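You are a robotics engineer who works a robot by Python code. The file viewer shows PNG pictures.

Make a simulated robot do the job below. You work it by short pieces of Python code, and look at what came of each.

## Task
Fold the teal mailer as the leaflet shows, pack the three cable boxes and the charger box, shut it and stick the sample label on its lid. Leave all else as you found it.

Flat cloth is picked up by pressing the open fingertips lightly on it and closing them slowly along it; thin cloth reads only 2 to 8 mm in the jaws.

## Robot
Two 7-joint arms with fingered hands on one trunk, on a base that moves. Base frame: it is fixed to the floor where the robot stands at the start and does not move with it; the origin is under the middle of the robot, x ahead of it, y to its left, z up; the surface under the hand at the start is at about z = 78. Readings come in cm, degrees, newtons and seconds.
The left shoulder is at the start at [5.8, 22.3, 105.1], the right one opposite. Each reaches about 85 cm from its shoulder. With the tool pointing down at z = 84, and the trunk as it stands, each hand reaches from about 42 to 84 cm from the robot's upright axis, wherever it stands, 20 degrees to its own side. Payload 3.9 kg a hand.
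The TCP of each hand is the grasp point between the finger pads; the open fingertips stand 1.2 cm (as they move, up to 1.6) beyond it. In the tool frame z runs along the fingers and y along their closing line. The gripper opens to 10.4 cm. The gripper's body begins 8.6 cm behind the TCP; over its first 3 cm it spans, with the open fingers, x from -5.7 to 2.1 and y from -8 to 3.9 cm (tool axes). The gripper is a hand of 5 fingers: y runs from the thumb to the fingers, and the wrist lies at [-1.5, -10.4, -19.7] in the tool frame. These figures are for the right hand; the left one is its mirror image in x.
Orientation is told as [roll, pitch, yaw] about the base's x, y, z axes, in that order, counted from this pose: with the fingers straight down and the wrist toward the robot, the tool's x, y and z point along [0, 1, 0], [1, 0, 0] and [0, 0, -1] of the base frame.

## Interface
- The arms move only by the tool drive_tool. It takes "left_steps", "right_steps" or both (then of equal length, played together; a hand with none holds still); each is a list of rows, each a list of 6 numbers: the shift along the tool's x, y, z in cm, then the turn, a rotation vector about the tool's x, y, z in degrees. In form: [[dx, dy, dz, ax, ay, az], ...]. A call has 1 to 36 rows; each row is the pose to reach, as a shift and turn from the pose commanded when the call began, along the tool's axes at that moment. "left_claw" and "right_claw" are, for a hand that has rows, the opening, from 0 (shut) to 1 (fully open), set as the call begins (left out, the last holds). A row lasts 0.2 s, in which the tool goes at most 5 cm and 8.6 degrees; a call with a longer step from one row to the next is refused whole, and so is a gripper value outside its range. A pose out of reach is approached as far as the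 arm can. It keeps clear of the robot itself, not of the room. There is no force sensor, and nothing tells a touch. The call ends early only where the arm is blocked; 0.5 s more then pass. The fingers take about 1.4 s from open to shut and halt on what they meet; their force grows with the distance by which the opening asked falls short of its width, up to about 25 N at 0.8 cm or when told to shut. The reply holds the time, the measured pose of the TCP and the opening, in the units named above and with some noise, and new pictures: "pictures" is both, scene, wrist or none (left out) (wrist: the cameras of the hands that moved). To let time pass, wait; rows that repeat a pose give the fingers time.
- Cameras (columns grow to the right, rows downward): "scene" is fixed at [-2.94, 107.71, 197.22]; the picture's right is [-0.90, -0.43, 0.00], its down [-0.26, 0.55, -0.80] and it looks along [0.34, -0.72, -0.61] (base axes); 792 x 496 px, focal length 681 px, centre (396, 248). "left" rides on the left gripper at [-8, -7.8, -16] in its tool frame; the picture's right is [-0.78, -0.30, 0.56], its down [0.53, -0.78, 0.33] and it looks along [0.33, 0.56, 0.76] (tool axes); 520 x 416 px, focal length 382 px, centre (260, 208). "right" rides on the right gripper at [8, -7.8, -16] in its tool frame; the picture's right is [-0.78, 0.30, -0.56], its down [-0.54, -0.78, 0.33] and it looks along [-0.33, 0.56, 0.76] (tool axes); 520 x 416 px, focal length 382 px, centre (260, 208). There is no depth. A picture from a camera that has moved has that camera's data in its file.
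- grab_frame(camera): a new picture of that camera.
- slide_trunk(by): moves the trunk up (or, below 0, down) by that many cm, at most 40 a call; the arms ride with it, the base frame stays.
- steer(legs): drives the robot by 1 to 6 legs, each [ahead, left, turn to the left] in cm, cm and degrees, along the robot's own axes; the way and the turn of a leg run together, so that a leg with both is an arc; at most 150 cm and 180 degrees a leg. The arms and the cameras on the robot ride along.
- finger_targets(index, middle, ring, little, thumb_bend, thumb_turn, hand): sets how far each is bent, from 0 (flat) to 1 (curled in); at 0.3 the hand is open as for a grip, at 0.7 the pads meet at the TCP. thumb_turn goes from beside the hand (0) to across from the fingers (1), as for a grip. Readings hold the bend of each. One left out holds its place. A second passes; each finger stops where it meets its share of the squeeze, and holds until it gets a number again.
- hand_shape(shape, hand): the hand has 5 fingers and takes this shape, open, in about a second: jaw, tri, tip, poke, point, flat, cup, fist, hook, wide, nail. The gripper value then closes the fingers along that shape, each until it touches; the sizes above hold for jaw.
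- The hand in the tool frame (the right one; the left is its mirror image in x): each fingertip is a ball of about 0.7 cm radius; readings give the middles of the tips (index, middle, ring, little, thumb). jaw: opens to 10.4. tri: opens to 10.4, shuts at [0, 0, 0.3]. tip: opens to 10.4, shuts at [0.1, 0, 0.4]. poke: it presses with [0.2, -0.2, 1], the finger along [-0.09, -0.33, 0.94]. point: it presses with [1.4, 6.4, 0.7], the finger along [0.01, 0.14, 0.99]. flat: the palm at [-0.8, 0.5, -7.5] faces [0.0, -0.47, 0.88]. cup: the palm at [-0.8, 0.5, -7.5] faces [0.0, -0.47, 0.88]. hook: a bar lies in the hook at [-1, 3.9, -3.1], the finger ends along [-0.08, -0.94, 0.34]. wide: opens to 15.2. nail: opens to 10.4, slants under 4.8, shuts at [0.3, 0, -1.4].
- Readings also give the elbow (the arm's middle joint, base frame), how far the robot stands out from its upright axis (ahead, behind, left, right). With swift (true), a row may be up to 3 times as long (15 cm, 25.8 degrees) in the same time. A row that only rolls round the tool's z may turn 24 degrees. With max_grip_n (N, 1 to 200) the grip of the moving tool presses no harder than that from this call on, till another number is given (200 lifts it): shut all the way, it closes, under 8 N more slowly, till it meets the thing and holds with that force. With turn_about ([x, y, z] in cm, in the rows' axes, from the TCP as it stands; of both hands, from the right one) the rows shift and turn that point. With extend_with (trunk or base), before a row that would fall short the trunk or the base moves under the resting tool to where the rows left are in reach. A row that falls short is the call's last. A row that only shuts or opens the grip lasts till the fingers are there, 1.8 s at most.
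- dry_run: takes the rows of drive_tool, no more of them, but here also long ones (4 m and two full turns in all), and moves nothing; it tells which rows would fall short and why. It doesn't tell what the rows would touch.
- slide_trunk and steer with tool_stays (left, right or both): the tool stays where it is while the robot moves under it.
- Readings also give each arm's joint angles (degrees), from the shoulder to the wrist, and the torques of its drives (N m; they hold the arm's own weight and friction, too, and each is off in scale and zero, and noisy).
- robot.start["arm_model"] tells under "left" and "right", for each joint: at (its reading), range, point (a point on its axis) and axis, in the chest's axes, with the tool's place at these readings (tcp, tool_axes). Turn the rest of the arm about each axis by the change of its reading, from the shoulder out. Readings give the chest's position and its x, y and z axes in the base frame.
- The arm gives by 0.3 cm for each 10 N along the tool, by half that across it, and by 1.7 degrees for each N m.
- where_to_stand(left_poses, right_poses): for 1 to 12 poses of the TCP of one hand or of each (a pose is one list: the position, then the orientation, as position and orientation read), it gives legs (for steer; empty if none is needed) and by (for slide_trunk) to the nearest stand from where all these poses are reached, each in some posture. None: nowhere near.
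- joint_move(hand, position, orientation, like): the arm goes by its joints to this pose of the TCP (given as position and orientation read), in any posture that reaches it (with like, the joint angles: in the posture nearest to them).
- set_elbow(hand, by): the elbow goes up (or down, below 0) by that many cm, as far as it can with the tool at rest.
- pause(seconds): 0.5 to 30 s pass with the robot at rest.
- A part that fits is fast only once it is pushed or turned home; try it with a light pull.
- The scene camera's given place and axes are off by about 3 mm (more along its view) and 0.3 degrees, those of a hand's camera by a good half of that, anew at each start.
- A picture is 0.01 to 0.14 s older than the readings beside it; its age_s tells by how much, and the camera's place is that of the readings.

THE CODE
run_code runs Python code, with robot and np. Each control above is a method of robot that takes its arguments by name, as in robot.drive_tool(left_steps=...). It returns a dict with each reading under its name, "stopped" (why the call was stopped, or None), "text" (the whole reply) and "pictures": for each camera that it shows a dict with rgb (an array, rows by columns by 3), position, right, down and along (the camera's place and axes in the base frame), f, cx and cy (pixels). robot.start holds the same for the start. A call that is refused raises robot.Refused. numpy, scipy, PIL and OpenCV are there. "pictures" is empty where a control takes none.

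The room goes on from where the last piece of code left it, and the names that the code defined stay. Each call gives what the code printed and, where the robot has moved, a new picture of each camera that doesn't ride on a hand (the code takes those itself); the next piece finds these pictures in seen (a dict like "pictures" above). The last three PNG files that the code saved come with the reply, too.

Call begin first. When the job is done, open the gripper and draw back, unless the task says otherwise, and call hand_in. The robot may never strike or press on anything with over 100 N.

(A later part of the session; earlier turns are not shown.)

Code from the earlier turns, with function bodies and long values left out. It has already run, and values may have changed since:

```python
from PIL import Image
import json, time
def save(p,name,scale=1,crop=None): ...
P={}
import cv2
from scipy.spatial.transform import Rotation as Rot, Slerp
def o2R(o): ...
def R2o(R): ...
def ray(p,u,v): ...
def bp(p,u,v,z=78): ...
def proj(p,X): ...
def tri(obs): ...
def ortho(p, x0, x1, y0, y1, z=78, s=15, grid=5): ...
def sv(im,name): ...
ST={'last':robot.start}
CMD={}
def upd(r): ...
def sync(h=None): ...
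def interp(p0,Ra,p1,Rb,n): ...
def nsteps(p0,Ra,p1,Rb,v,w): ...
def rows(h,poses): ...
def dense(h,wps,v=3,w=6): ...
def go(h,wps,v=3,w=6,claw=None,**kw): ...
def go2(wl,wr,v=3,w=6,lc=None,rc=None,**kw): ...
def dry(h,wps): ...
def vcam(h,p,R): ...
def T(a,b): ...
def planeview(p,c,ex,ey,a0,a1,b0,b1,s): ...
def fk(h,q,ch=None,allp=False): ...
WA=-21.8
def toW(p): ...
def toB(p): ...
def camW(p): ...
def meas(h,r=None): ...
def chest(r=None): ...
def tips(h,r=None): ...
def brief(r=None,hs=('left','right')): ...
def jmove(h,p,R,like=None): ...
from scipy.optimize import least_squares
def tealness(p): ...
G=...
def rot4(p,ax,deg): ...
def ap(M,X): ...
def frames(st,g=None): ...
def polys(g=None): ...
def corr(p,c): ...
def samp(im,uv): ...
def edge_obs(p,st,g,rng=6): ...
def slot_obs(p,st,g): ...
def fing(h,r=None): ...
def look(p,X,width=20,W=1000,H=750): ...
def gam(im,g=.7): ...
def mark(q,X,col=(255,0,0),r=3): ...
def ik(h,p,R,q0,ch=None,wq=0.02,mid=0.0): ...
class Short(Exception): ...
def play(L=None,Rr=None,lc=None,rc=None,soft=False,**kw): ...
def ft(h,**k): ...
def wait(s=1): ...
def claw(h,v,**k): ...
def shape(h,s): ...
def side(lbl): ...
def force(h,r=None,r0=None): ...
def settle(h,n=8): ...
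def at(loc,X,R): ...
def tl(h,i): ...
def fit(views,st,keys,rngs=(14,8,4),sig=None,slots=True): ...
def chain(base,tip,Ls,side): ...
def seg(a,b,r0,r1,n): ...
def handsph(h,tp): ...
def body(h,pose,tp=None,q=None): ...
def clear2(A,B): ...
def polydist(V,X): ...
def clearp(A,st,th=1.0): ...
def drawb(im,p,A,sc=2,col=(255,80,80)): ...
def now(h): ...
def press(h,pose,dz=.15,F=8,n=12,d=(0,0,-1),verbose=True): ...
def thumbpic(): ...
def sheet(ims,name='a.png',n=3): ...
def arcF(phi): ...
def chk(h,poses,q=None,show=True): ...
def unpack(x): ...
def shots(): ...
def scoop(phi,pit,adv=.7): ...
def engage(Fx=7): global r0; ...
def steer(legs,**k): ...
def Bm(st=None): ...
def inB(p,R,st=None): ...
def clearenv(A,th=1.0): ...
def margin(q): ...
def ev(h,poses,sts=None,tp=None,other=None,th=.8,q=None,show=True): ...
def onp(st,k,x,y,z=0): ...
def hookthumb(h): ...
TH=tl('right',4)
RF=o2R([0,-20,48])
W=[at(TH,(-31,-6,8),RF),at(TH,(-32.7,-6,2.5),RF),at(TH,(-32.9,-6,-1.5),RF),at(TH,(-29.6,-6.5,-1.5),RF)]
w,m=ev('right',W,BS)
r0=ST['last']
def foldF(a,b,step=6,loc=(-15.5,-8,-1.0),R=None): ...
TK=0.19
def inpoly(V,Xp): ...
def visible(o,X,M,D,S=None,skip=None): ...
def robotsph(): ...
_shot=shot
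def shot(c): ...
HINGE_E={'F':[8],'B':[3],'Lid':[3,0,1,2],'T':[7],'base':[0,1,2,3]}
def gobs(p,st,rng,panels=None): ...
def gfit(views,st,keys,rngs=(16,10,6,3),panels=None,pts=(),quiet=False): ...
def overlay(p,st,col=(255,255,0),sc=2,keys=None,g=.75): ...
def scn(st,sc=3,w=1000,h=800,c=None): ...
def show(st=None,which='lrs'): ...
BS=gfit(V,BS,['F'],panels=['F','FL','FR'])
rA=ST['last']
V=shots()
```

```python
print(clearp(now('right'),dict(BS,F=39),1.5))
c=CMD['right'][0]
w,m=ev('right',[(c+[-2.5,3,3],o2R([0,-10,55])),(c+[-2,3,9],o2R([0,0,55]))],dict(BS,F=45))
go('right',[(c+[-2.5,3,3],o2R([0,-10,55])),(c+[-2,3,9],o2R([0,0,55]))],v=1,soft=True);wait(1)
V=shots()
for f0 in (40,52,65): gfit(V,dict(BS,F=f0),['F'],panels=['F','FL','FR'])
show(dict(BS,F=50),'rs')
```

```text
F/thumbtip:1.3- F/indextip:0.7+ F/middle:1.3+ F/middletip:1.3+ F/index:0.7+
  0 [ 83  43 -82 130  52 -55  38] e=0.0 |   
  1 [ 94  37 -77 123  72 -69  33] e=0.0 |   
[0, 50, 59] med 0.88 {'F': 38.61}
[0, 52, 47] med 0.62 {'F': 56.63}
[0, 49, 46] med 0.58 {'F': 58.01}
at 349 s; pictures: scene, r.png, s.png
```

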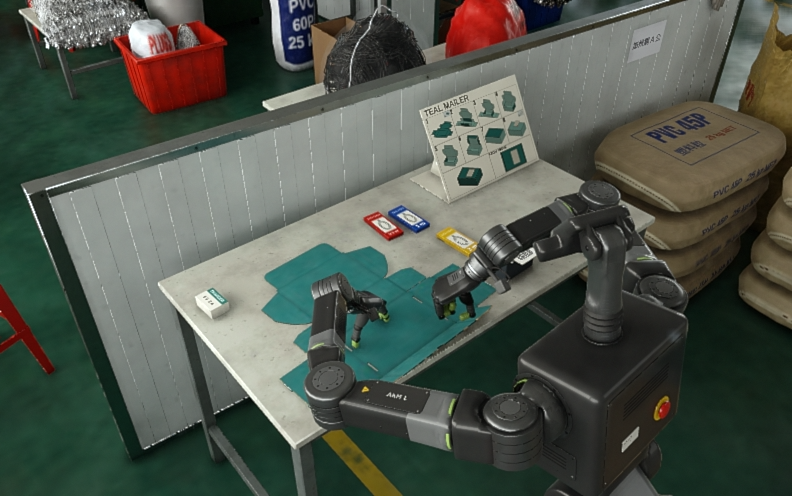

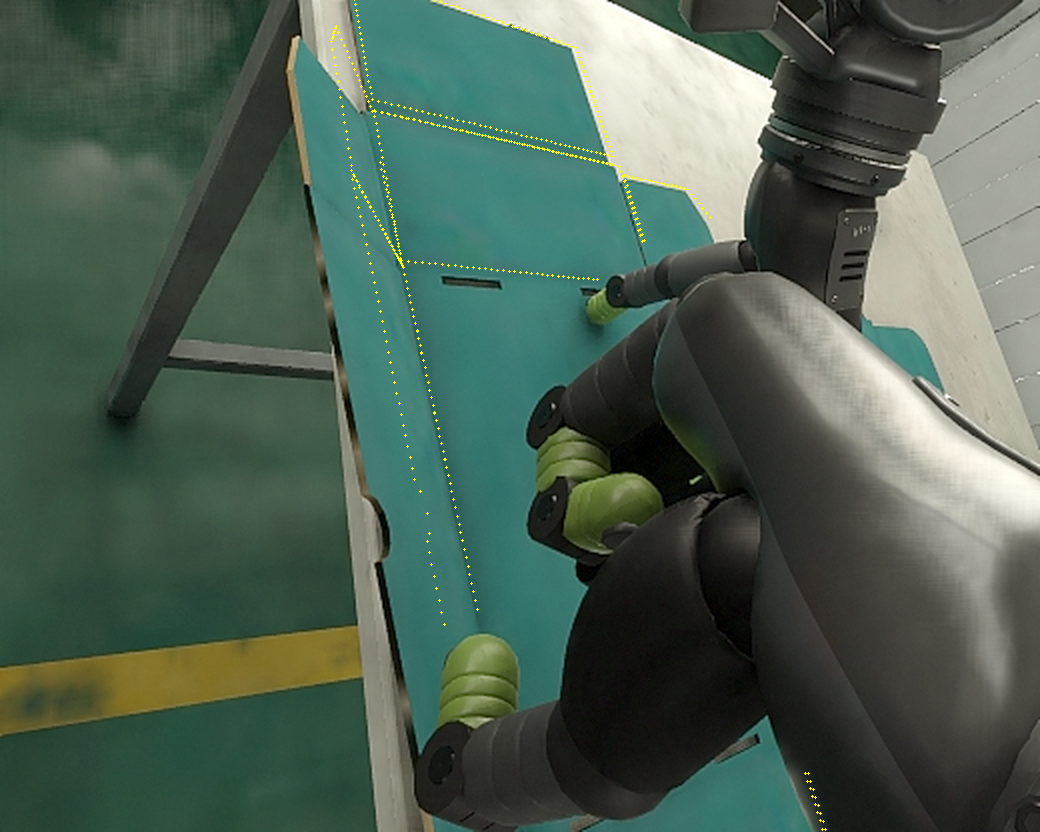

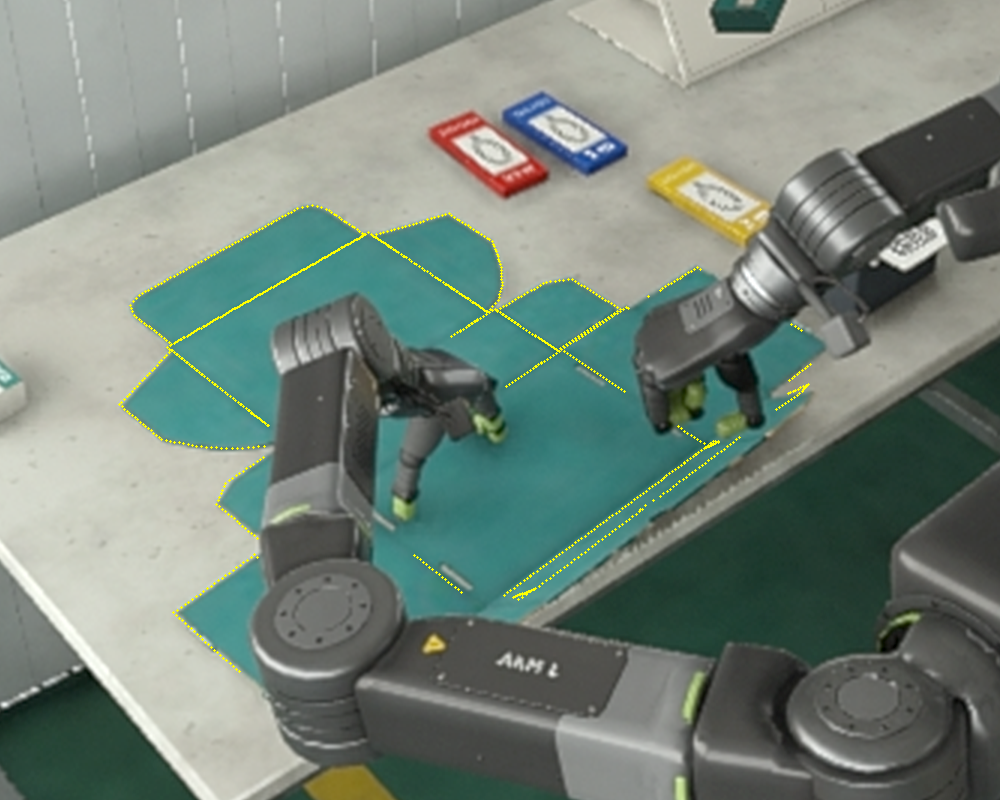

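```python
BS['F']=38.6;BS['FL']=BS['FR']=0
HL=inB((6,2.5,1.5),o2R([0,0,-82]));LH=body('left',HL)
for o in [(0,-15,40),(0,-10,30)]:
    R=o2R(o);sts=[dict(BS,F=a) for a in (30,60,90,120,140,160)]
    print(o);ev('right',[at(TH,onp(s,'F',-15.5,-3.5,-1.0),R) for s in sts],sts,other=LH,th=.8)
print(clearp(LH,dict(BS,F=160),2))
```

```text
(0, -15, 40)
  0 [ 76  39 -85 129  28 -61  58] e=0.0 | F/thumb:0.8- F/thumbtip:0.3-  (11.2, 'palm', 'cam')
  1 [ 77  38 -78 126  35 -63  52] e=0.0 | F/thumbtip:0.3-  (8.7, 'palm', 'cam')
  2 [ 77  36 -74 120  41 -62  46] e=0.0 | F/thumbtip:0.2-  (6.9, 'palm', 'cam')
  3 [ 76  34 -71 112  43 -59  39] e=0.0 | F/thumbtip:0.2-  (4.8, 'ring', 'palm')
  4 [ 74  32 -70 107  43 -57  35] e=0.0 | F/thumbtip:0.2-  (2.7, 'ring', 'palm')
  5 [ 71  30 -68 103  43 -54  31] e=0.0 | F/thumbtip:0.1-  (1.2, 'ring', 'palm')
(0, -10, 30)
  0 [ 80  35 -87 128  30 -73  68] e=0.0 | F/thumbtip:0.3-  (11.0, 'palm', 'cam')
  1 [ 81  34 -81 125  36 -74  62] e=0.0 | F/thumbtip:0.3-  (8.6, 'palm', 'cam')
  2 [ 81  33 -77 119  40 -72  56] e=0.0 | F/thumbtip:0.3-  (7.1, 'palm', 'cam')
  3 [ 80  31 -75 111  41 -69  51] e=0.0 | F/thumbtip:0.2-  (4.4, 'middle', 'palm')
  4 [ 78  29 -73 106  41 -66  47] e=0.0 | F/thumbtip:0.2-  (2.2, 'middle', 'palm')
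  5 [ 75  28 -72 102  39 -64  44] e=0.0 | F/thumbtip:0.1-  (0.5, 'middle', 'palm')
base/ringtip:0.9+ base/middletip:0.2+ base/thumbtip:0.4+ base/indextip:0.3+ B/ringtip:0.6+ B/middletip:0.4+ B/indextip:1.8+
at 349 s; pictures: none, as the robot has not moved
```

```python
HL=inB((4.8,3,1.5),o2R([0,0,-86]))
go('left',[(CMD['left'][0]+[0,0,3],None),(HL[0]+[0,0,1.5],HL[1])],v=1.5);claw('left',1);print(press('left',HL,dz=.4,F=16,verbose=False))
RF=o2R([0,-15,40]);LF_=(-15.5,-5,-1.0)
W=[at(TH,onp(dict(BS,F=30),'F',-18.7,-5,-.3),RF),at(TH,onp(dict(BS,F=30),'F',-15.5,-5,-.5),RF)]
w,m=ev('right',W,BS);go('right',W,v=1.2);r0=ST['last']
def foldF(a,b,step=6,loc=None,R=None):
    n=max(1,int(np.ceil(abs(b-a)/step)));R=RF if R is None else R
    return play(Rr=[at(TH,onp(dict(BS,F=x),'F',*(loc or LF_)),R) for x in np.linspace(a,b,n+1)[1:]])
for a,b in [(35,60),(60,90),(90,115),(115,140)]:
    foldF(a,b);print(b,force('right',ST['last'],r0),meas('right')[0]-CMD['right'][0])
V=shots();BS=fit(V,dict(BS,F=135),['x','y','yaw']);BS=gfit(V,BS,['F'],panels=['F','FL','FR']);show(BS,'rs')
```

```text
[-2.66  2.16 20.77]
  0 [ 78  43 -84 135  30 -63  60] e=0.0 |   
  1 [ 72  41 -79 129  30 -61  53] e=0.0 |   
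60 [-2.16 -0.86 -1.35] [-0.12  0.14  0.33]
90 [-4.9  -2.44 -2.22] [-0.18  0.19  0.15]
115 [-5.79 -1.85 -0.58] [-0.36  0.35  0.35]
140 [-7.63 -1.81  0.6 ] [-0.21  0.33  0.5 ]
[(16, 0), (16, 1), (134, 0)] med 0.25 {'x': -13.23, 'y': 1.09, 'yaw': 2.27, 'z': 0.19, 'F': 135, 'FL': 0, 'FR': 0}
[21, 11, 33] med 0.65 {'F': 136.25}
at 365 s; pictures: scene, r.png, s.png
```

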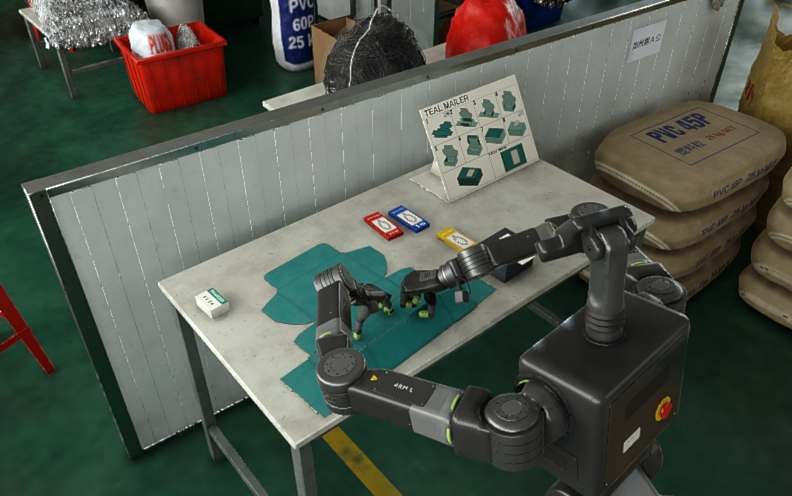

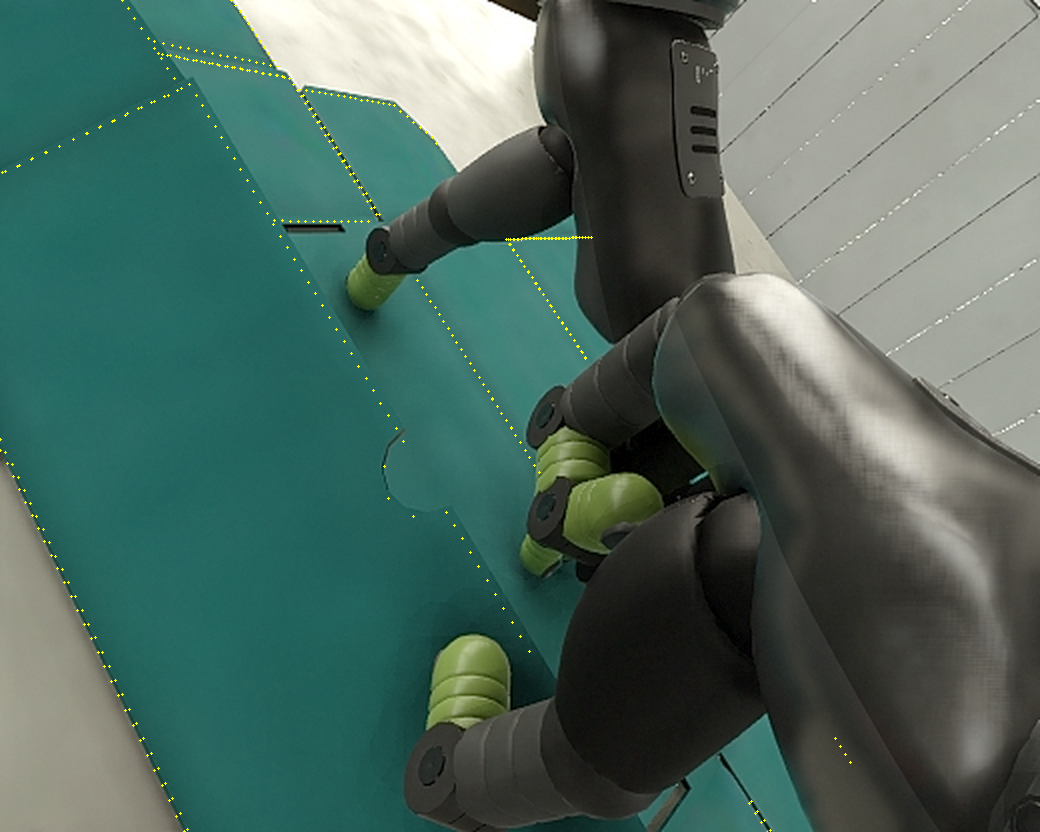

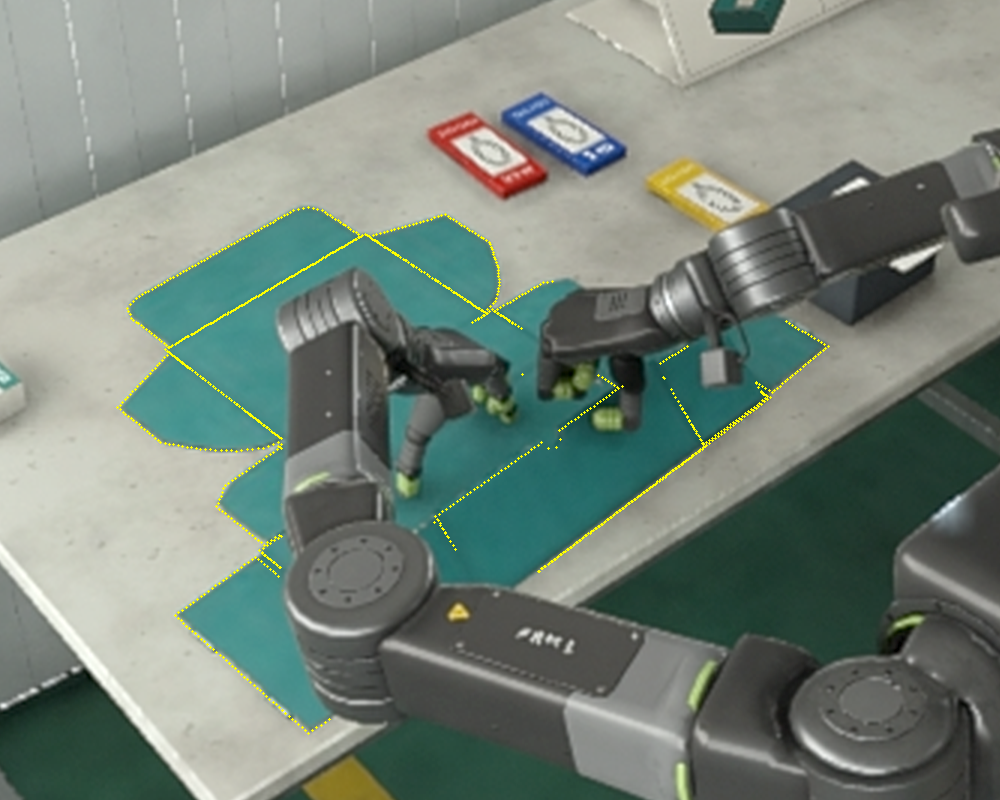

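```python
foldF(140,80,step=8)
V=shots();gfit(V,dict(BS,F=82),['F'],panels=['F','FL','FR']);print(clearp(now('right'),dict(BS,F=85),1.5))
foldF(80,62,step=8,loc=(-16.2,-5,-1.0));wait(1)
V=shots()
for f0 in (65,78,90): gfit(V,dict(BS,F=f0),['F'],panels=['F','FL','FR'])
show(dict(BS,F=80),'rs')
```

```text
[0, 16, 16] med 0.66 {'F': 75.91}
F/thumbtip:0.9- F/index:1.3+ F/indextip:1.3+
[0, 18, 37] med 0.63 {'F': 58.88}
[0, 15, 10] med 0.44 {'F': 76.94}
[3, 33, 28] med 1.00 {'F': 102.3}
at 374 s; pictures: scene, r.png, s.png
```

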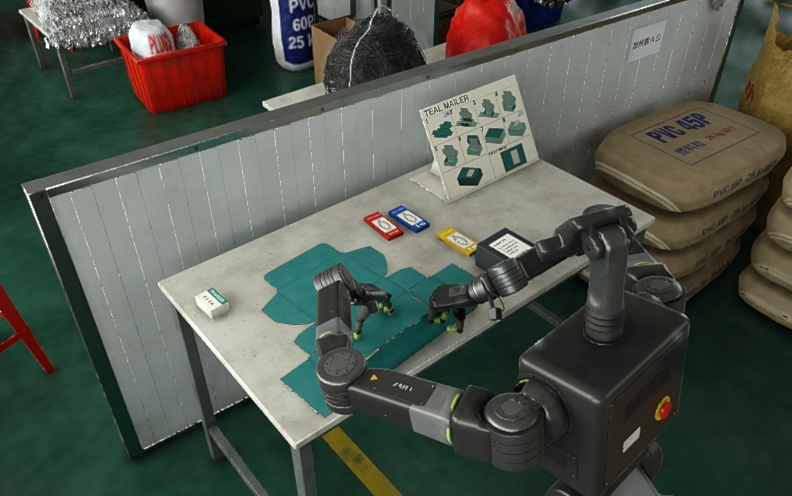

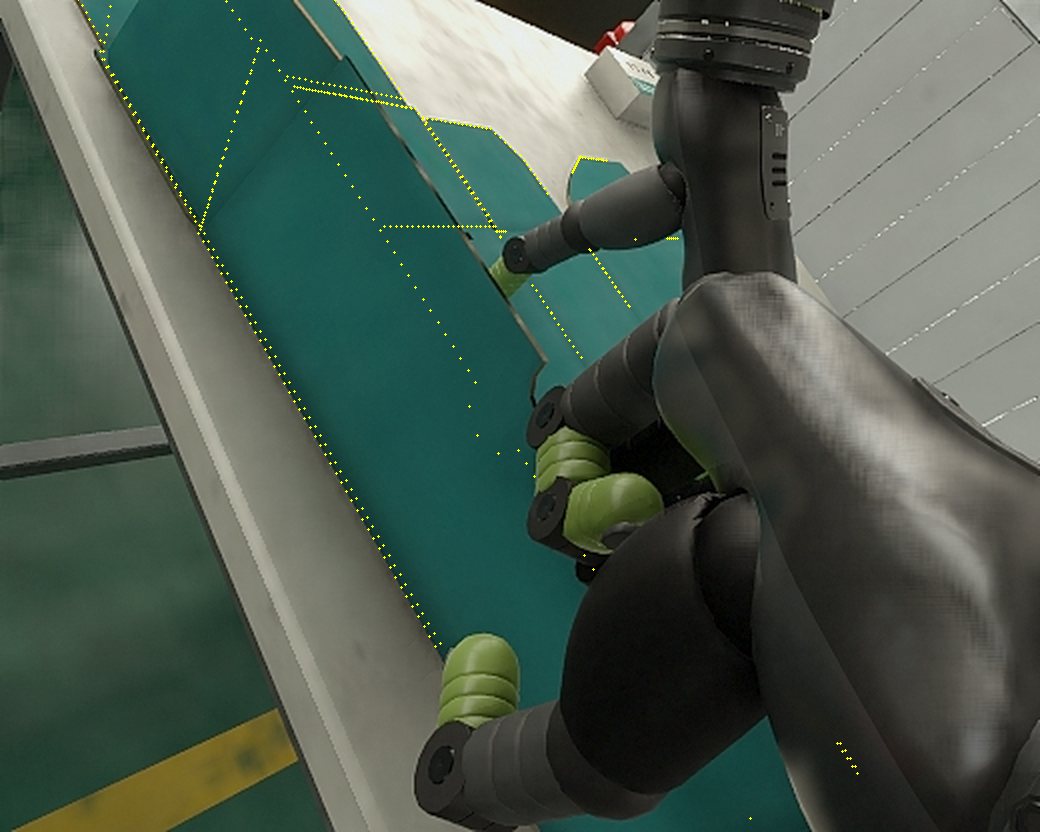

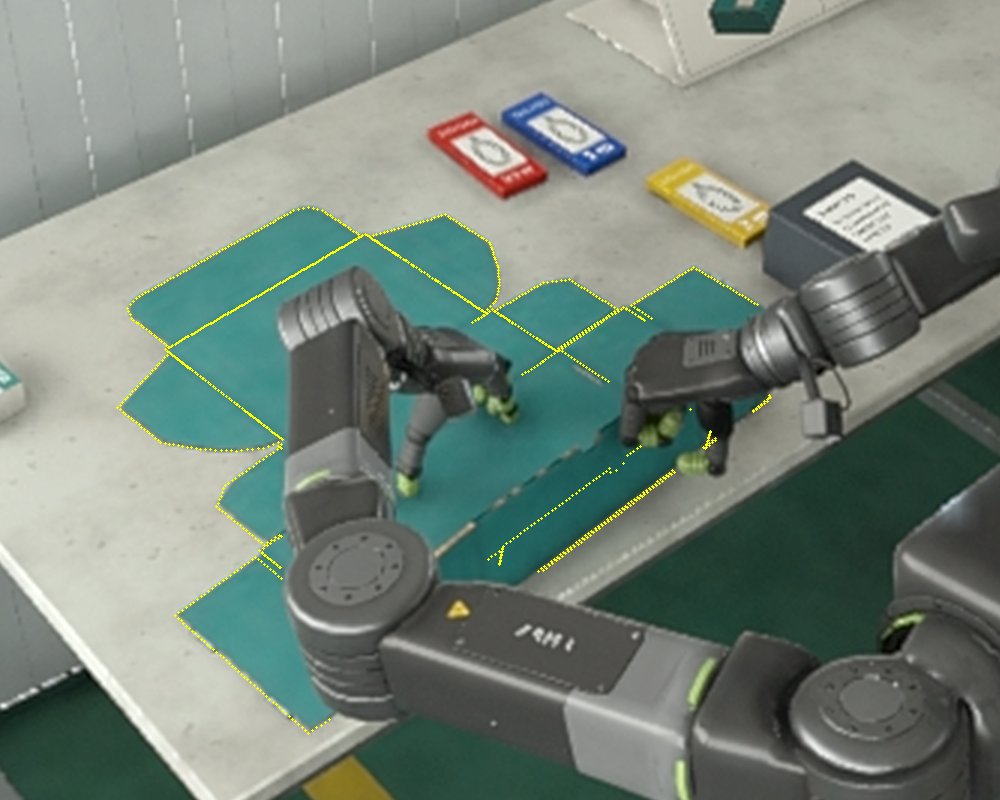

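```python
def scan(views,st,key,lo,hi,panels,step=1.5,top=3):
    D=polys();ims=[]
    for p in views:
        im=np.sqrt(cv2.GaussianBlur(np.asarray(p['rgb']).astype(np.float32),(0,0),.9)+4)*12;ims.append(im)
    A=np.arange(lo,hi+.1,step);sc=[]
    for a in A:
        M=frames(dict(st,**{key:a}));tot=0;n=8
        for p,im in zip(views,ims):
            o=p['position'];h,w=im.shape[:2]
            for k in panels:
                V=D[k]
                for e in range(len(V)):
                    u0,u1=V[e],V[(e+1)%len(V)];Ln=np.linalg.norm(u1-u0)
                    if e in HINGE_E[k] or Ln<1.5: continue
                    X=ap(M[k],u0+(u1-u0)*np.linspace(.1,.9,int(Ln/.7)+1)[:,None]+[0,0,-TK/2]);ok=((X-o)@p['along']>3)&visible(o,X,M,D,p.get('sph'),k);X=X[ok]
                    if not len(X): continue
                    u=proj(p,X);d=proj(p,X+M[k][:3,:3]@(u1-u0)/Ln*.2)-u;d/=np.linalg.norm(d,axis=1)[:,None];nn=np.c_[-d[:,1],d[:,0]]
                    ok=(u[:,0]>4)&(u[:,0]<w-4)&(u[:,1]>4)&(u[:,1]<h-4);u=u[ok];nn=nn[ok]
                    if not len(u): continue
                    sp=np.array([-3,-1.5,0,1.5,3])*(1 if p['f']<500 else .6)
                    v=np.stack([samp(im[...,c],u[:,None]+sp[None,:,None]*nn[:,None]) for c in range(3)],-1)
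                    tot+=np.minimum(np.linalg.norm(np.diff(v,axis=1),axis=2).sum(1),35).sum();n+=len(u)
        sc.append(tot/n)
    sc=np.array(sc);pk=[i for i in range(len(A)) if sc[i]==sc[max(0,i-3):i+4].max()];pk=sorted(pk,key=lambda i:-sc[i])[:top]
    print(key,[(float(A[i]),round(float(sc[i]),1)) for i in pk]);return float(A[pk[0]])
c=CMD['right'][0];go('right',[(c+[-1,0,3],None),(c+[0,-8,12],o2R([0,0,45]))],v=1.5)
V=shots();BS['F']=scan(V,BS,'F',40,140,['F','FL','FR'])
def Ry(a): return Rot.from_euler('y',a,degrees=True).as_matrix()
def Rx(a): return Rot.from_euler('x',a,degrees=True).as_matrix()
def Rz(a): return Rot.from_euler('z',a,degrees=True).as_matrix()
TRI=np.array([[.7,5.8,.3],[-.9,5.9,.39],[-2.55,-.68,-5.5],[-3.7,-.9,-6.1],[0,-5.9,.2]])
for lean,x in [(25,0),(35,1),(35,2.5),(45,3)]:
    R=Ry(-lean)@o2R([0,0,90]);p,R=inB(np.array([x,2,.9])-R@np.array([.3,0,.3]),R)
    print(lean,x);ev('right',[(p,R)]*3,[dict(BS,B=b,Lid=4) for b in (110,120,128)],tp=TRI,th=.3)
```

```text
F [(67.0, 26.0), (61.0, 25.5), (103.0, 25.1)]
25 0
  0 [ 85  24 -84  91  75 -47 -34] e=0.0 | base/thumbtip:0.2+ base/indextip:-0.2+ table/indextip:0.0 
  1 [ 80  23 -77  91  72 -51 -36] e=0.0 | base/thumbtip:0.2+ base/indextip:-0.2+ Lid/forearm:-1.4+ Lid/palm:-0.0+ Lid/little:0.2+ Lid/wrist:-1.6+ T/forearm:-1.4+ T/wrist:-1.6+ WR/wrist:0.2+ table/indextip:0.0 
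  2 [ 77  23 -73  91  70 -54 -37] e=0.0 | base/thumbtip:0.2+ base/indextip:-0.2+ Lid/cam:0.1+ Lid/little:-0.8+ Lid/littletip:0.0+ Lid/forearm:-2.7- Lid/palm:-1.3+ Lid/wrist:-3.1- Lid/ring:-0.1+ T/forearm:-2.7- T/wrist:-2.9- WR/forearm:-1.3+ WR/wrist:-0.4- table/indextip:0.0 
35 1
  0 [ 86  26 -88  95  60 -40 -27] e=0.0 | base/thumbtip:0.2+ base/indextip:-0.2+ table/indextip:-0.0 
  1 [ 80  25 -80  95  59 -45 -31] e=0.0 | base/thumbtip:0.2+ base/indextip:-0.2+ table/indextip:-0.0 
  2 [ 76  25 -75  95  58 -48 -33] e=0.0 | base/thumbtip:0.2+ base/indextip:-0.2+ Lid/little:-1.0- Lid/littletip:0.3+ Lid/forearm:-2.2+ Lid/palm:-1.2+ Lid/wrist:-2.4+ T/forearm:-2.3+ T/wrist:-2.5+ WR/forearm:0.0+ WR/wrist:-0.2+ table/indextip:-0.0 
35 2.5
  0 [ 86  25 -87  92  63 -40 -31] e=0.0 | base/thumbtip:0.2+ base/indextip:-0.2+ table/indextip:-0.0 
  1 [ 80  24 -80  92  61 -45 -34] e=0.0 | base/thumbtip:0.2+ base/indextip:-0.2+ Lid/forearm:-0.1+ Lid/palm:-0.4+ Lid/little:-0.2+ Lid/wrist:-0.3+ T/forearm:-0.0+ T/wrist:-0.2+ table/indextip:-0.0 
  2 [ 77  23 -75  92  60 -48 -37] e=0.0 | base/thumbtip:0.2+ base/indextip:-0.2+ Lid/little:-0.8- Lid/littletip:-0.7+ Lid/forearm:-3.4+ Lid/palm:-1.1+ Lid/wrist:-3.6+ Lid/ring:-0.6+ T/forearm:-3.2+ T/wrist:-3.4+ WR/forearm:-0.8+ WR/wrist:-0.6+ table/indextip:-0.0 
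45 3
  0 [ 85  26 -91  96  44 -35 -19] e=0.0 | base/thumbtip:0.2+ base/indextip:-0.3+ table/indextip:-0.1 
  1 [ 79  26 -83  96  45 -39 -26] e=0.0 | base/thumbtip:0.2+ base/indextip:-0.3+ table/indextip:-0.1 
  2 [ 75  25 -78  96  45 -42 -30] e=0.0 | base/thumbtip:0.2+ base/indextip:-0.3+ Lid/little:-0.9+ Lid/littletip:-0.2+ Lid/forearm:-0.3+ Lid/palm:-1.1+ Lid/wrist:-0.5+ T/forearm:-0.3+ T/wrist:-0.5+ table/indextip:-0.1
at 379 s; pictures: scene
```

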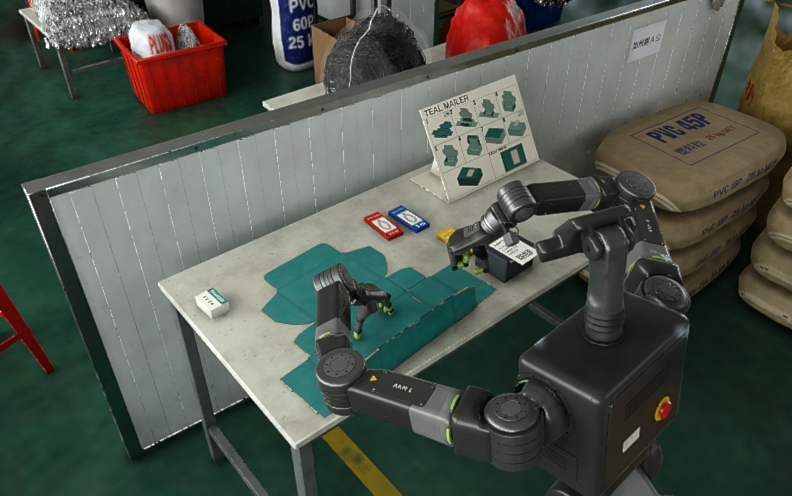

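```python
BS['F']=103
c=CMD['left'][0];go('left',[(c+[0,0,4],None),(c+[4,18,15],o2R([0,-10,-80]))],v=2)
shape('left','flat');ft('left',thumb_bend=0,thumb_turn=0);settle('left');fing('left');FL0=np.array(ST['last']['left_fingertips'])
shape('right','tri');claw('right',.35);settle('right');fing('right')
V=shots();BS=fit(V,BS,['x','y','yaw']);im=scn(BS,c=tips('left')[0]);sv(im,'a.png');brief()
```

```text
left fingers op 16.76 bend [0.01, 0.01, 0.0, 0.02, 0.02, 0.0] tips [[-1.11, 9.27, -2.07], [1.18, 10.65, -1.99], [3.27, 9.67, -2.29], [5.34, 7.44, -3.39], [-10.66, -4.44, -9.07]]
right tri op 3.62 bend [0.56, 0.56, 0.95, 0.96, 0.55, 1.0] tips [[0.79, 2.52, 0.42], [-0.87, 2.47, 0.42], [-2.49, -0.7, -5.47], [-3.65, -0.79, -6.12], [-0.02, -2.59, 0.26]]
[(71, 0), (56, 2), (90, 2)] med 0.46 {'x': -13.38, 'y': 1.06, 'yaw': 2.34, 'z': 0.19, 'F': 103, 'FL': 0, 'FR': 0}
t=393.3 
 l p=[-4.51 22.3  14.82] o=[  0.  -10.2 -80.3] op=16.75 err=[ 0.02 -0.04 -0.08] aerr=0.4 j=[ 98  34 -72  44 121 -85 -70] el=[-35  39  27]
 r p=[-23.61 -10.12  18.03] o=[ 0.  -0.2 45.1] op=3.62 err=[-0.18  0.19  0.27] aerr=0.2 j=[111  49 -84 119  87 -66  29] el=[-41 -46  32]
at 393 s; pictures: scene, a.png
```

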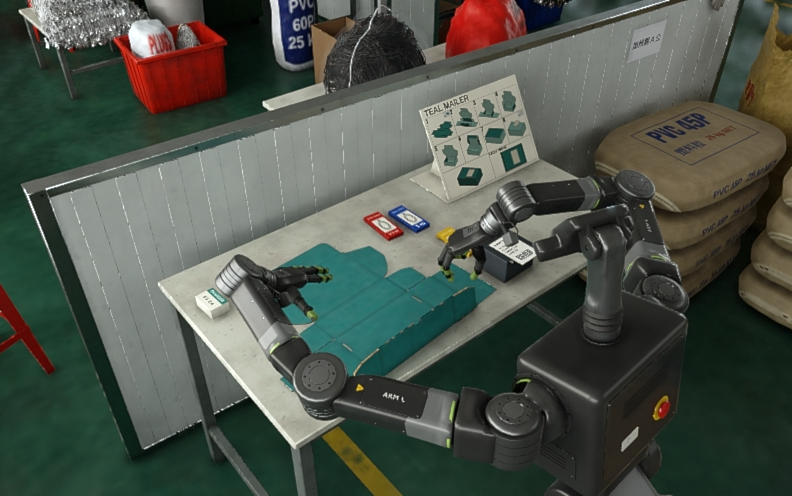

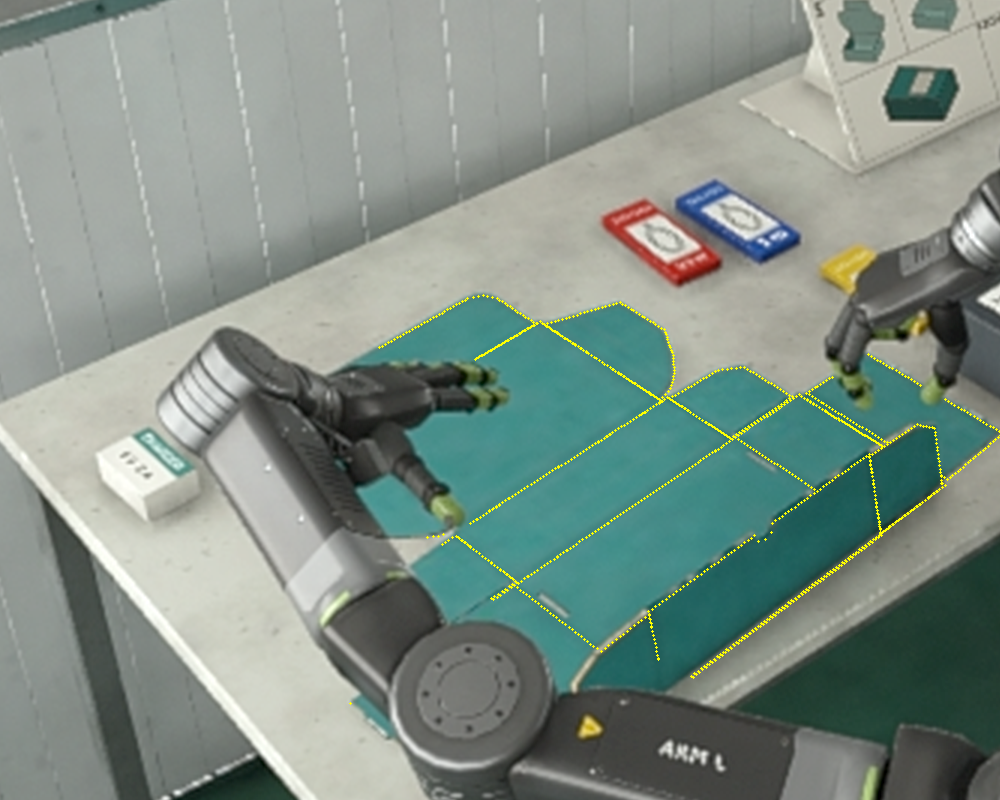

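```python
def stand_now():
    r=ST['last'];p=toW(list(r['robot x, y, heading'][:2])+[78]);return np.array([p[0],p[1],r['robot x, y, heading'][2]-WA])
def chest_at(x,y,hd,dz=0):
    s=stand_now();cp,cR=chest();D=Rz(hd-s[2]);return (np.array([x,y,0])+D@(cp-[s[0],s[1],0])+[0,0,dz],D@cR)
Q0=np.array([90,45,-80,100,70,-55,10.])
def reach(h,poses,ch,q=None):
    q=Q0 if q is None else q;w=0;mm=99;Q=[]
    for i,(p,R) in enumerate(poses):
        q,e,pts=ik(h,p,R,q,ch,mid=.1);w=max(w,e);mm=min(mm,margin(q)-(15 if q[3]<40 else 0));Q.append(q)
    return w,mm,Q
def stands(Lp,Rp,xs,ys,hs,dzs=(0,),top=6):
    out=[]
    for x in xs:
        for y in ys:
            for hd in hs:
                for dz in dzs:
                    ch=chest_at(x,y,hd,dz);a=reach('left',Lp,ch) if Lp else (0,99);b=reach('right',Rp,ch) if Rp else (0,99)
                    out.append((round(min(a[1],b[1])-20*max(a[0],b[0]),1),x,y,hd,dz,round(a[1]),round(b[1])))
    out.sort(reverse=True)
    for o in out[:top]: print(o)
IL=FL0[0]
def bpose(phi,r,y,pit,yaw,off=.95,st=None):
    st=dict(st or BS,B=phi);X=onp(st,'B',G['a']+r,y,-off);return at(IL,X,Rz(st['yaw'])@o2R([0,pit,yaw]))
PATH=[(8,13,11.5,-24,-90),(20,13,11,-33,-92),(40,13,10.5,-38,-97),(65,12,10.5,-35,-102),(90,10,10,-25,-104),(105,7,10,-18,-104),(124,7,10,-12,-100)]
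LP=[bpose(*a) for a in PATH]
RHOLD=Ry(-38)@o2R([0,0,90]);RH=inB(np.array([.8,2,.9])-RHOLD@np.array([.3,0,.3]),RHOLD)
pin=onp(BS,'F',-15.2,3,-.1);RPN=o2R([0,5,BS['yaw']])
RP_=[(pin,RPN),(pin+[3,0,15],RPN),RH]
t=time.time();stands([LP[0],LP[2],LP[4],LP[6]],RP_,(-62,-56,-50),(0,8,16),(0,-15,-30));print(time.time()-t)
```

```text
(25.7, -62, 16, -30, 0, 26, 31)
(22.7, -56, 8, -30, 0, 25, 23)
(20.7, -56, 16, -30, 0, 30, 21)
(17.7, -62, 8, -30, 0, 18, 19)
(17.0, -50, 0, -15, 0, 21, 17)
(16.4, -56, 8, -15, 0, 23, 16)
18.07571053504944
at 393 s; pictures: none, as the robot has not moved
```

```python
def goto(x,y,hd,**k):
    s=stand_now();d=Rz(-s[2])@np.array([x-s[0],y-s[1],0])
    legs=[l for l in ([float(d[0]),float(d[1]),0],[0,0,float(hd-s[2])]) if np.abs(l).max()>.3]
    return steer(legs,**k)
goto(-58,12,-28);brief()
V=shots();BS=fit(V,BS,['x','y','yaw'])
LP=[bpose(*a) for a in PATH];RHB=body('right',RH,TRI)
ev('left',LP,[dict(BS,B=a[0]) for a in PATH],other=RHB,th=.3)
```

```text
robot at [-58.08  12.28   0.  ] -27.599999999999998
t=396.3 
 l p=[10.08  2.53 14.92] o=[  -0.1  -10.1 -107.9] op=16.79 err=[0. 0. 0.] aerr=0.0 j=[ 98  34 -72  44 121 -85 -70] el=[-10  31  27]
 r p=[-21.89 -17.34  18.  ] o=[ 0.  -0.3 17.5] op=3.69 err=[0. 0. 0.] aerr=0.0 j=[111  49 -84 120  87 -66  29] el=[-54 -41  32]
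[(28, 1), (41, 1), (133, 1)] med 0.30 {'x': -13.24, 'y': 1.08, 'yaw': 2.36, 'z': 0.19, 'F': 103, 'FL': 0, 'FR': 0}
  0 [ 47  60 -40  64 129 -64 -85] e=0.0 | Lid/indextip:-0.6+ Lid/middle:-0.5- Lid/middletip:-0.5- Lid/ringtip:-0.1- Lid/index:0.2+ Lid/ring:0.1+ WL/little:-0.7+ WL/littletip:-0.4- WL/indextip:-0.7+ WL/middle:-0.7- WL/middletip:-0.6- WL/ringtip:-0.8+ WL/index:-0.0+ WL/ring:-0.8+  (18.7, 'indextip', 'middletip')
  1 [ 40  51 -19  60 122 -74 -86] e=0.0 | Lid/middle:-0.1- Lid/index:-0.2+ Lid/middletip:-0.0- Lid/indextip:-0.6- WL/little:0.1- WL/palm:-0.9- WL/indextip:-0.5- WL/middle:-0.8+ WL/middletip:-0.0- WL/index:-0.3+ WL/ring:-0.7-  (18.3, 'indextip', 'middletip')
  2 [ 40  46  -7  62 117 -84 -83] e=0.0 | Lid/index:-0.8+ Lid/indextip:-0.7+ WL/palm:-0.4- WL/index:-0.8+ WL/indextip:-0.8+  (17.3, 'indextip', 'middletip')
  3 [ 36  48  -3  75 115 -86 -75] e=0.0 | Lid/index:-0.2- Lid/indextip:-0.1- WL/index:-0.2- WL/indextip:-0.1-  (13.9, 'indextip', 'little')
  4 [ 30  54  -4  91 112 -83 -66] e=0.0 | Lid/indextip:0.2-  (9.2, 'indextip', 'little')
  5 [ 27  58  -6  96 109 -79 -63] e=0.0 | B/indextip:0.2-  (7.0, 'indextip', 'middle')
  6 [ 20  65  -5 107 106 -72 -54] e=0.0 | B/indextip:0.3-  (4.8, 'indextip', 'middle')
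at 396 s; pictures: scene
```

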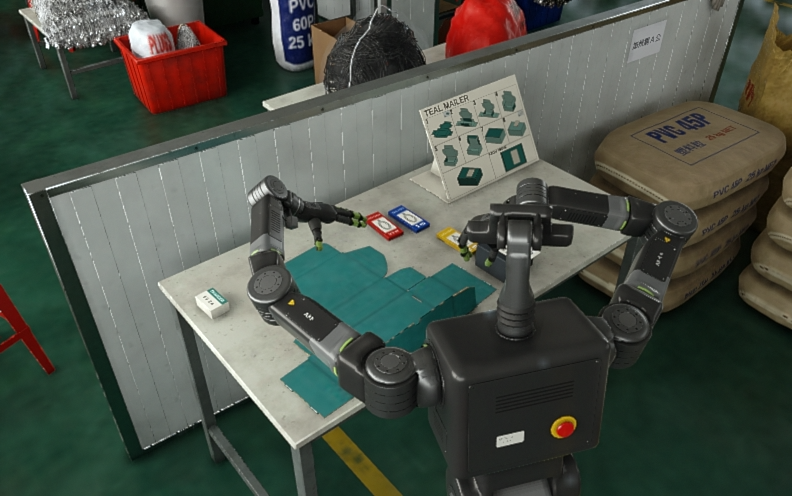

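```python
def lpose(x,y,z,pit,yaw): return at(IL,ap(Bm(),[x,y,z]),Rz(BS['yaw'])@o2R([0,pit,yaw]))
RPN=o2R([0,8,BS['yaw']]);pin=onp(BS,'F',-15.1,4,-.1)
WL_=[lpose(22.5,22,12,-22,-90),lpose(22.5,22,2.2,-24,-90)]
ev('left',WL_+[lpose(22.5,22,1.2,-24,-90)],BS,th=1.5);WR_=[(pin+[0,0,6],RPN),(pin+[0,0,3],RPN)];ev('right',WR_+[(pin,RPN),(pin+[5,0,14],RPN)],BS)
go2(WL_,WR_,v=2.5);brief();V=shots();show(BS,'lr')
```

```text
0 [ 60  74 -47  62 137 -78 -83] e=0.0 |   
  1 [ 43  63 -28  52 129 -80 -93] e=0.0 |   
  2 [ 39  57 -15  51 118 -84 -91] e=0.0 | WL/middletip:1.4+ table/ringtip:0.9 table/middletip:1.0 table/littletip:1.0 table/indextip:0.7 
  0 [112   7 -89 114  74 -82  80] e=0.0 |   
  1 [108   6 -91 115  69 -81  81] e=0.0 |   
  2 [103   6 -92 115  64 -82  82] e=0.0 |   
  3 [117   3 -81  98  82 -85  67] e=0.0 |   
t=401.0 
 l p=[ 9.09 31.51 -3.48] o=[  0.2 -24.1 -87.7] op=16.76 err=[-0.04 -0.15 -0.02] aerr=0.2 j=[  57   69  -59   52  148  -73 -100] el=[-20  51  19]
 r p=[-20.62   4.73   9.63] o=[-0.3  8.   2.3] op=3.69 err=[-0.05 -0.05  0.03] aerr=0.3 j=[111   6 -93 115  70 -78  82] el=[-35 -26  34]
at 401 s; pictures: scene, l.png, r.png
```

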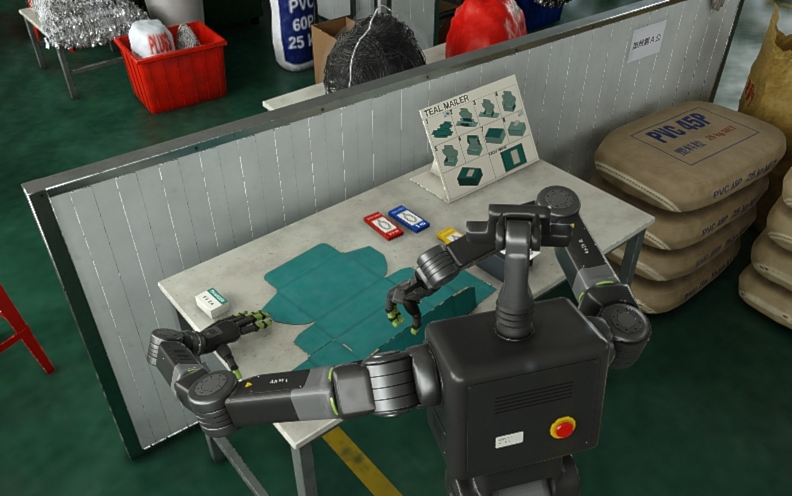

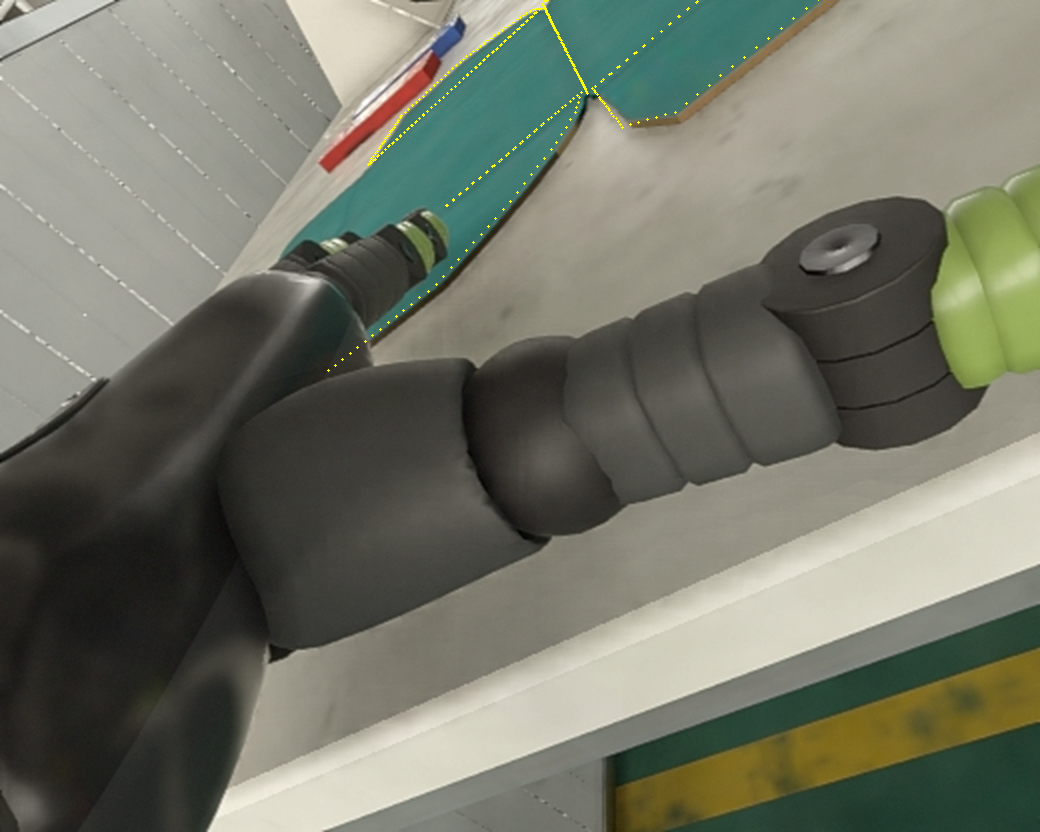

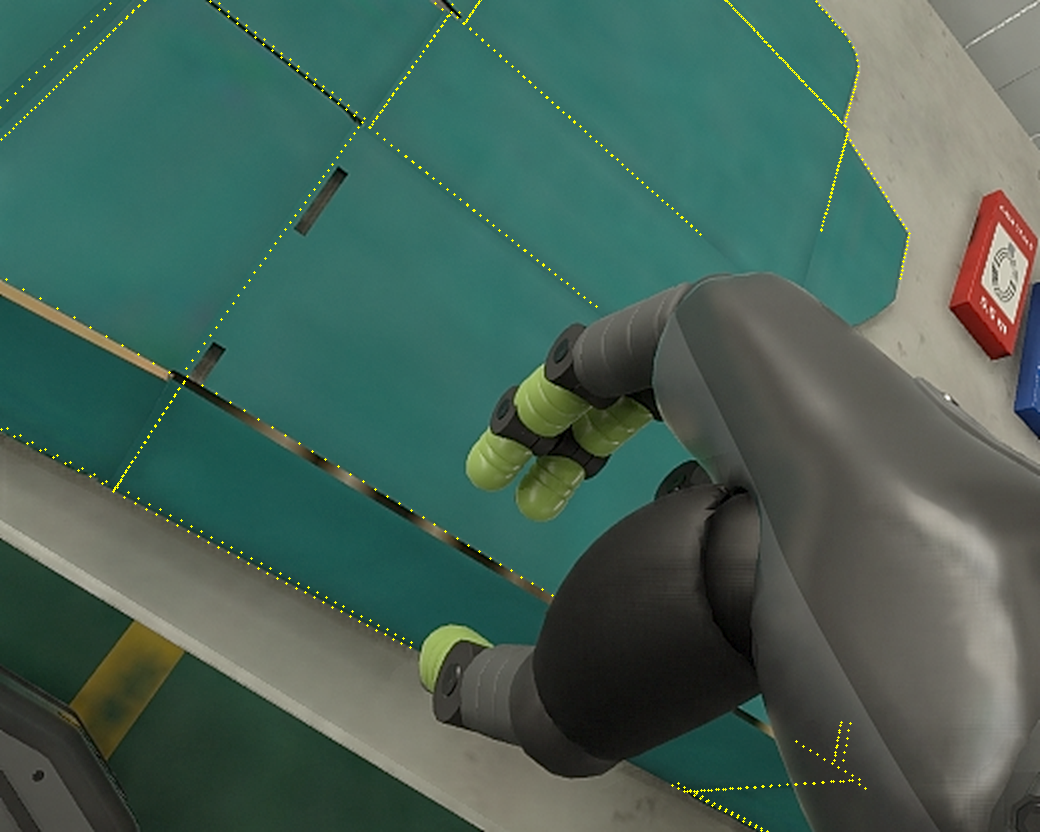

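```python
go('right',[(pin,RPN)],v=1);claw('right',0,max_grip_n=12);wait(1);fing('right')
go('right',[(pin+[2,0,7],o2R([0,10,BS['yaw']])),(pin+[4.5,0,14],o2R([0,14,BS['yaw']]))],v=1);fing('right');brief()
shots();show(None,'lrs')
```

```text
right tri op 0.0 bend [0.71, 0.71, 1.0, 1.0, 0.69, 1.0] tips [[0.82, 0.3, 0.36], [-0.78, 0.25, 0.45], [-2.5, -0.58, -6.29], [-3.67, -0.65, -6.87], [-0.09, -0.96, 0.3]]
right tri op 0.0 bend [0.71, 0.71, 1.0, 1.0, 0.68, 1.0] tips [[0.82, 0.3, 0.36], [-1.01, 0.18, 0.39], [-2.49, -0.46, -6.6], [-3.7, -0.51, -7.0], [-0.09, -0.96, 0.3]]
t=408.7 
 l p=[ 8.98 31.51 -3.44] o=[  0.2 -24.1 -87.7] op=16.76 err=[-0.15 -0.15  0.02] aerr=0.2 j=[  57   69  -59   52  148  -74 -100] el=[-19  51  19]
 r p=[-16.19   4.81  20.67] o=[ 0.1 14.3  2.7] op=0.00 err=[-0.11  0.03  0.07] aerr=0.4 j=[118   2 -83  93  89 -86  63] el=[-36 -24  38]
at 409 s; pictures: scene, l.png, r.png, s.png
```

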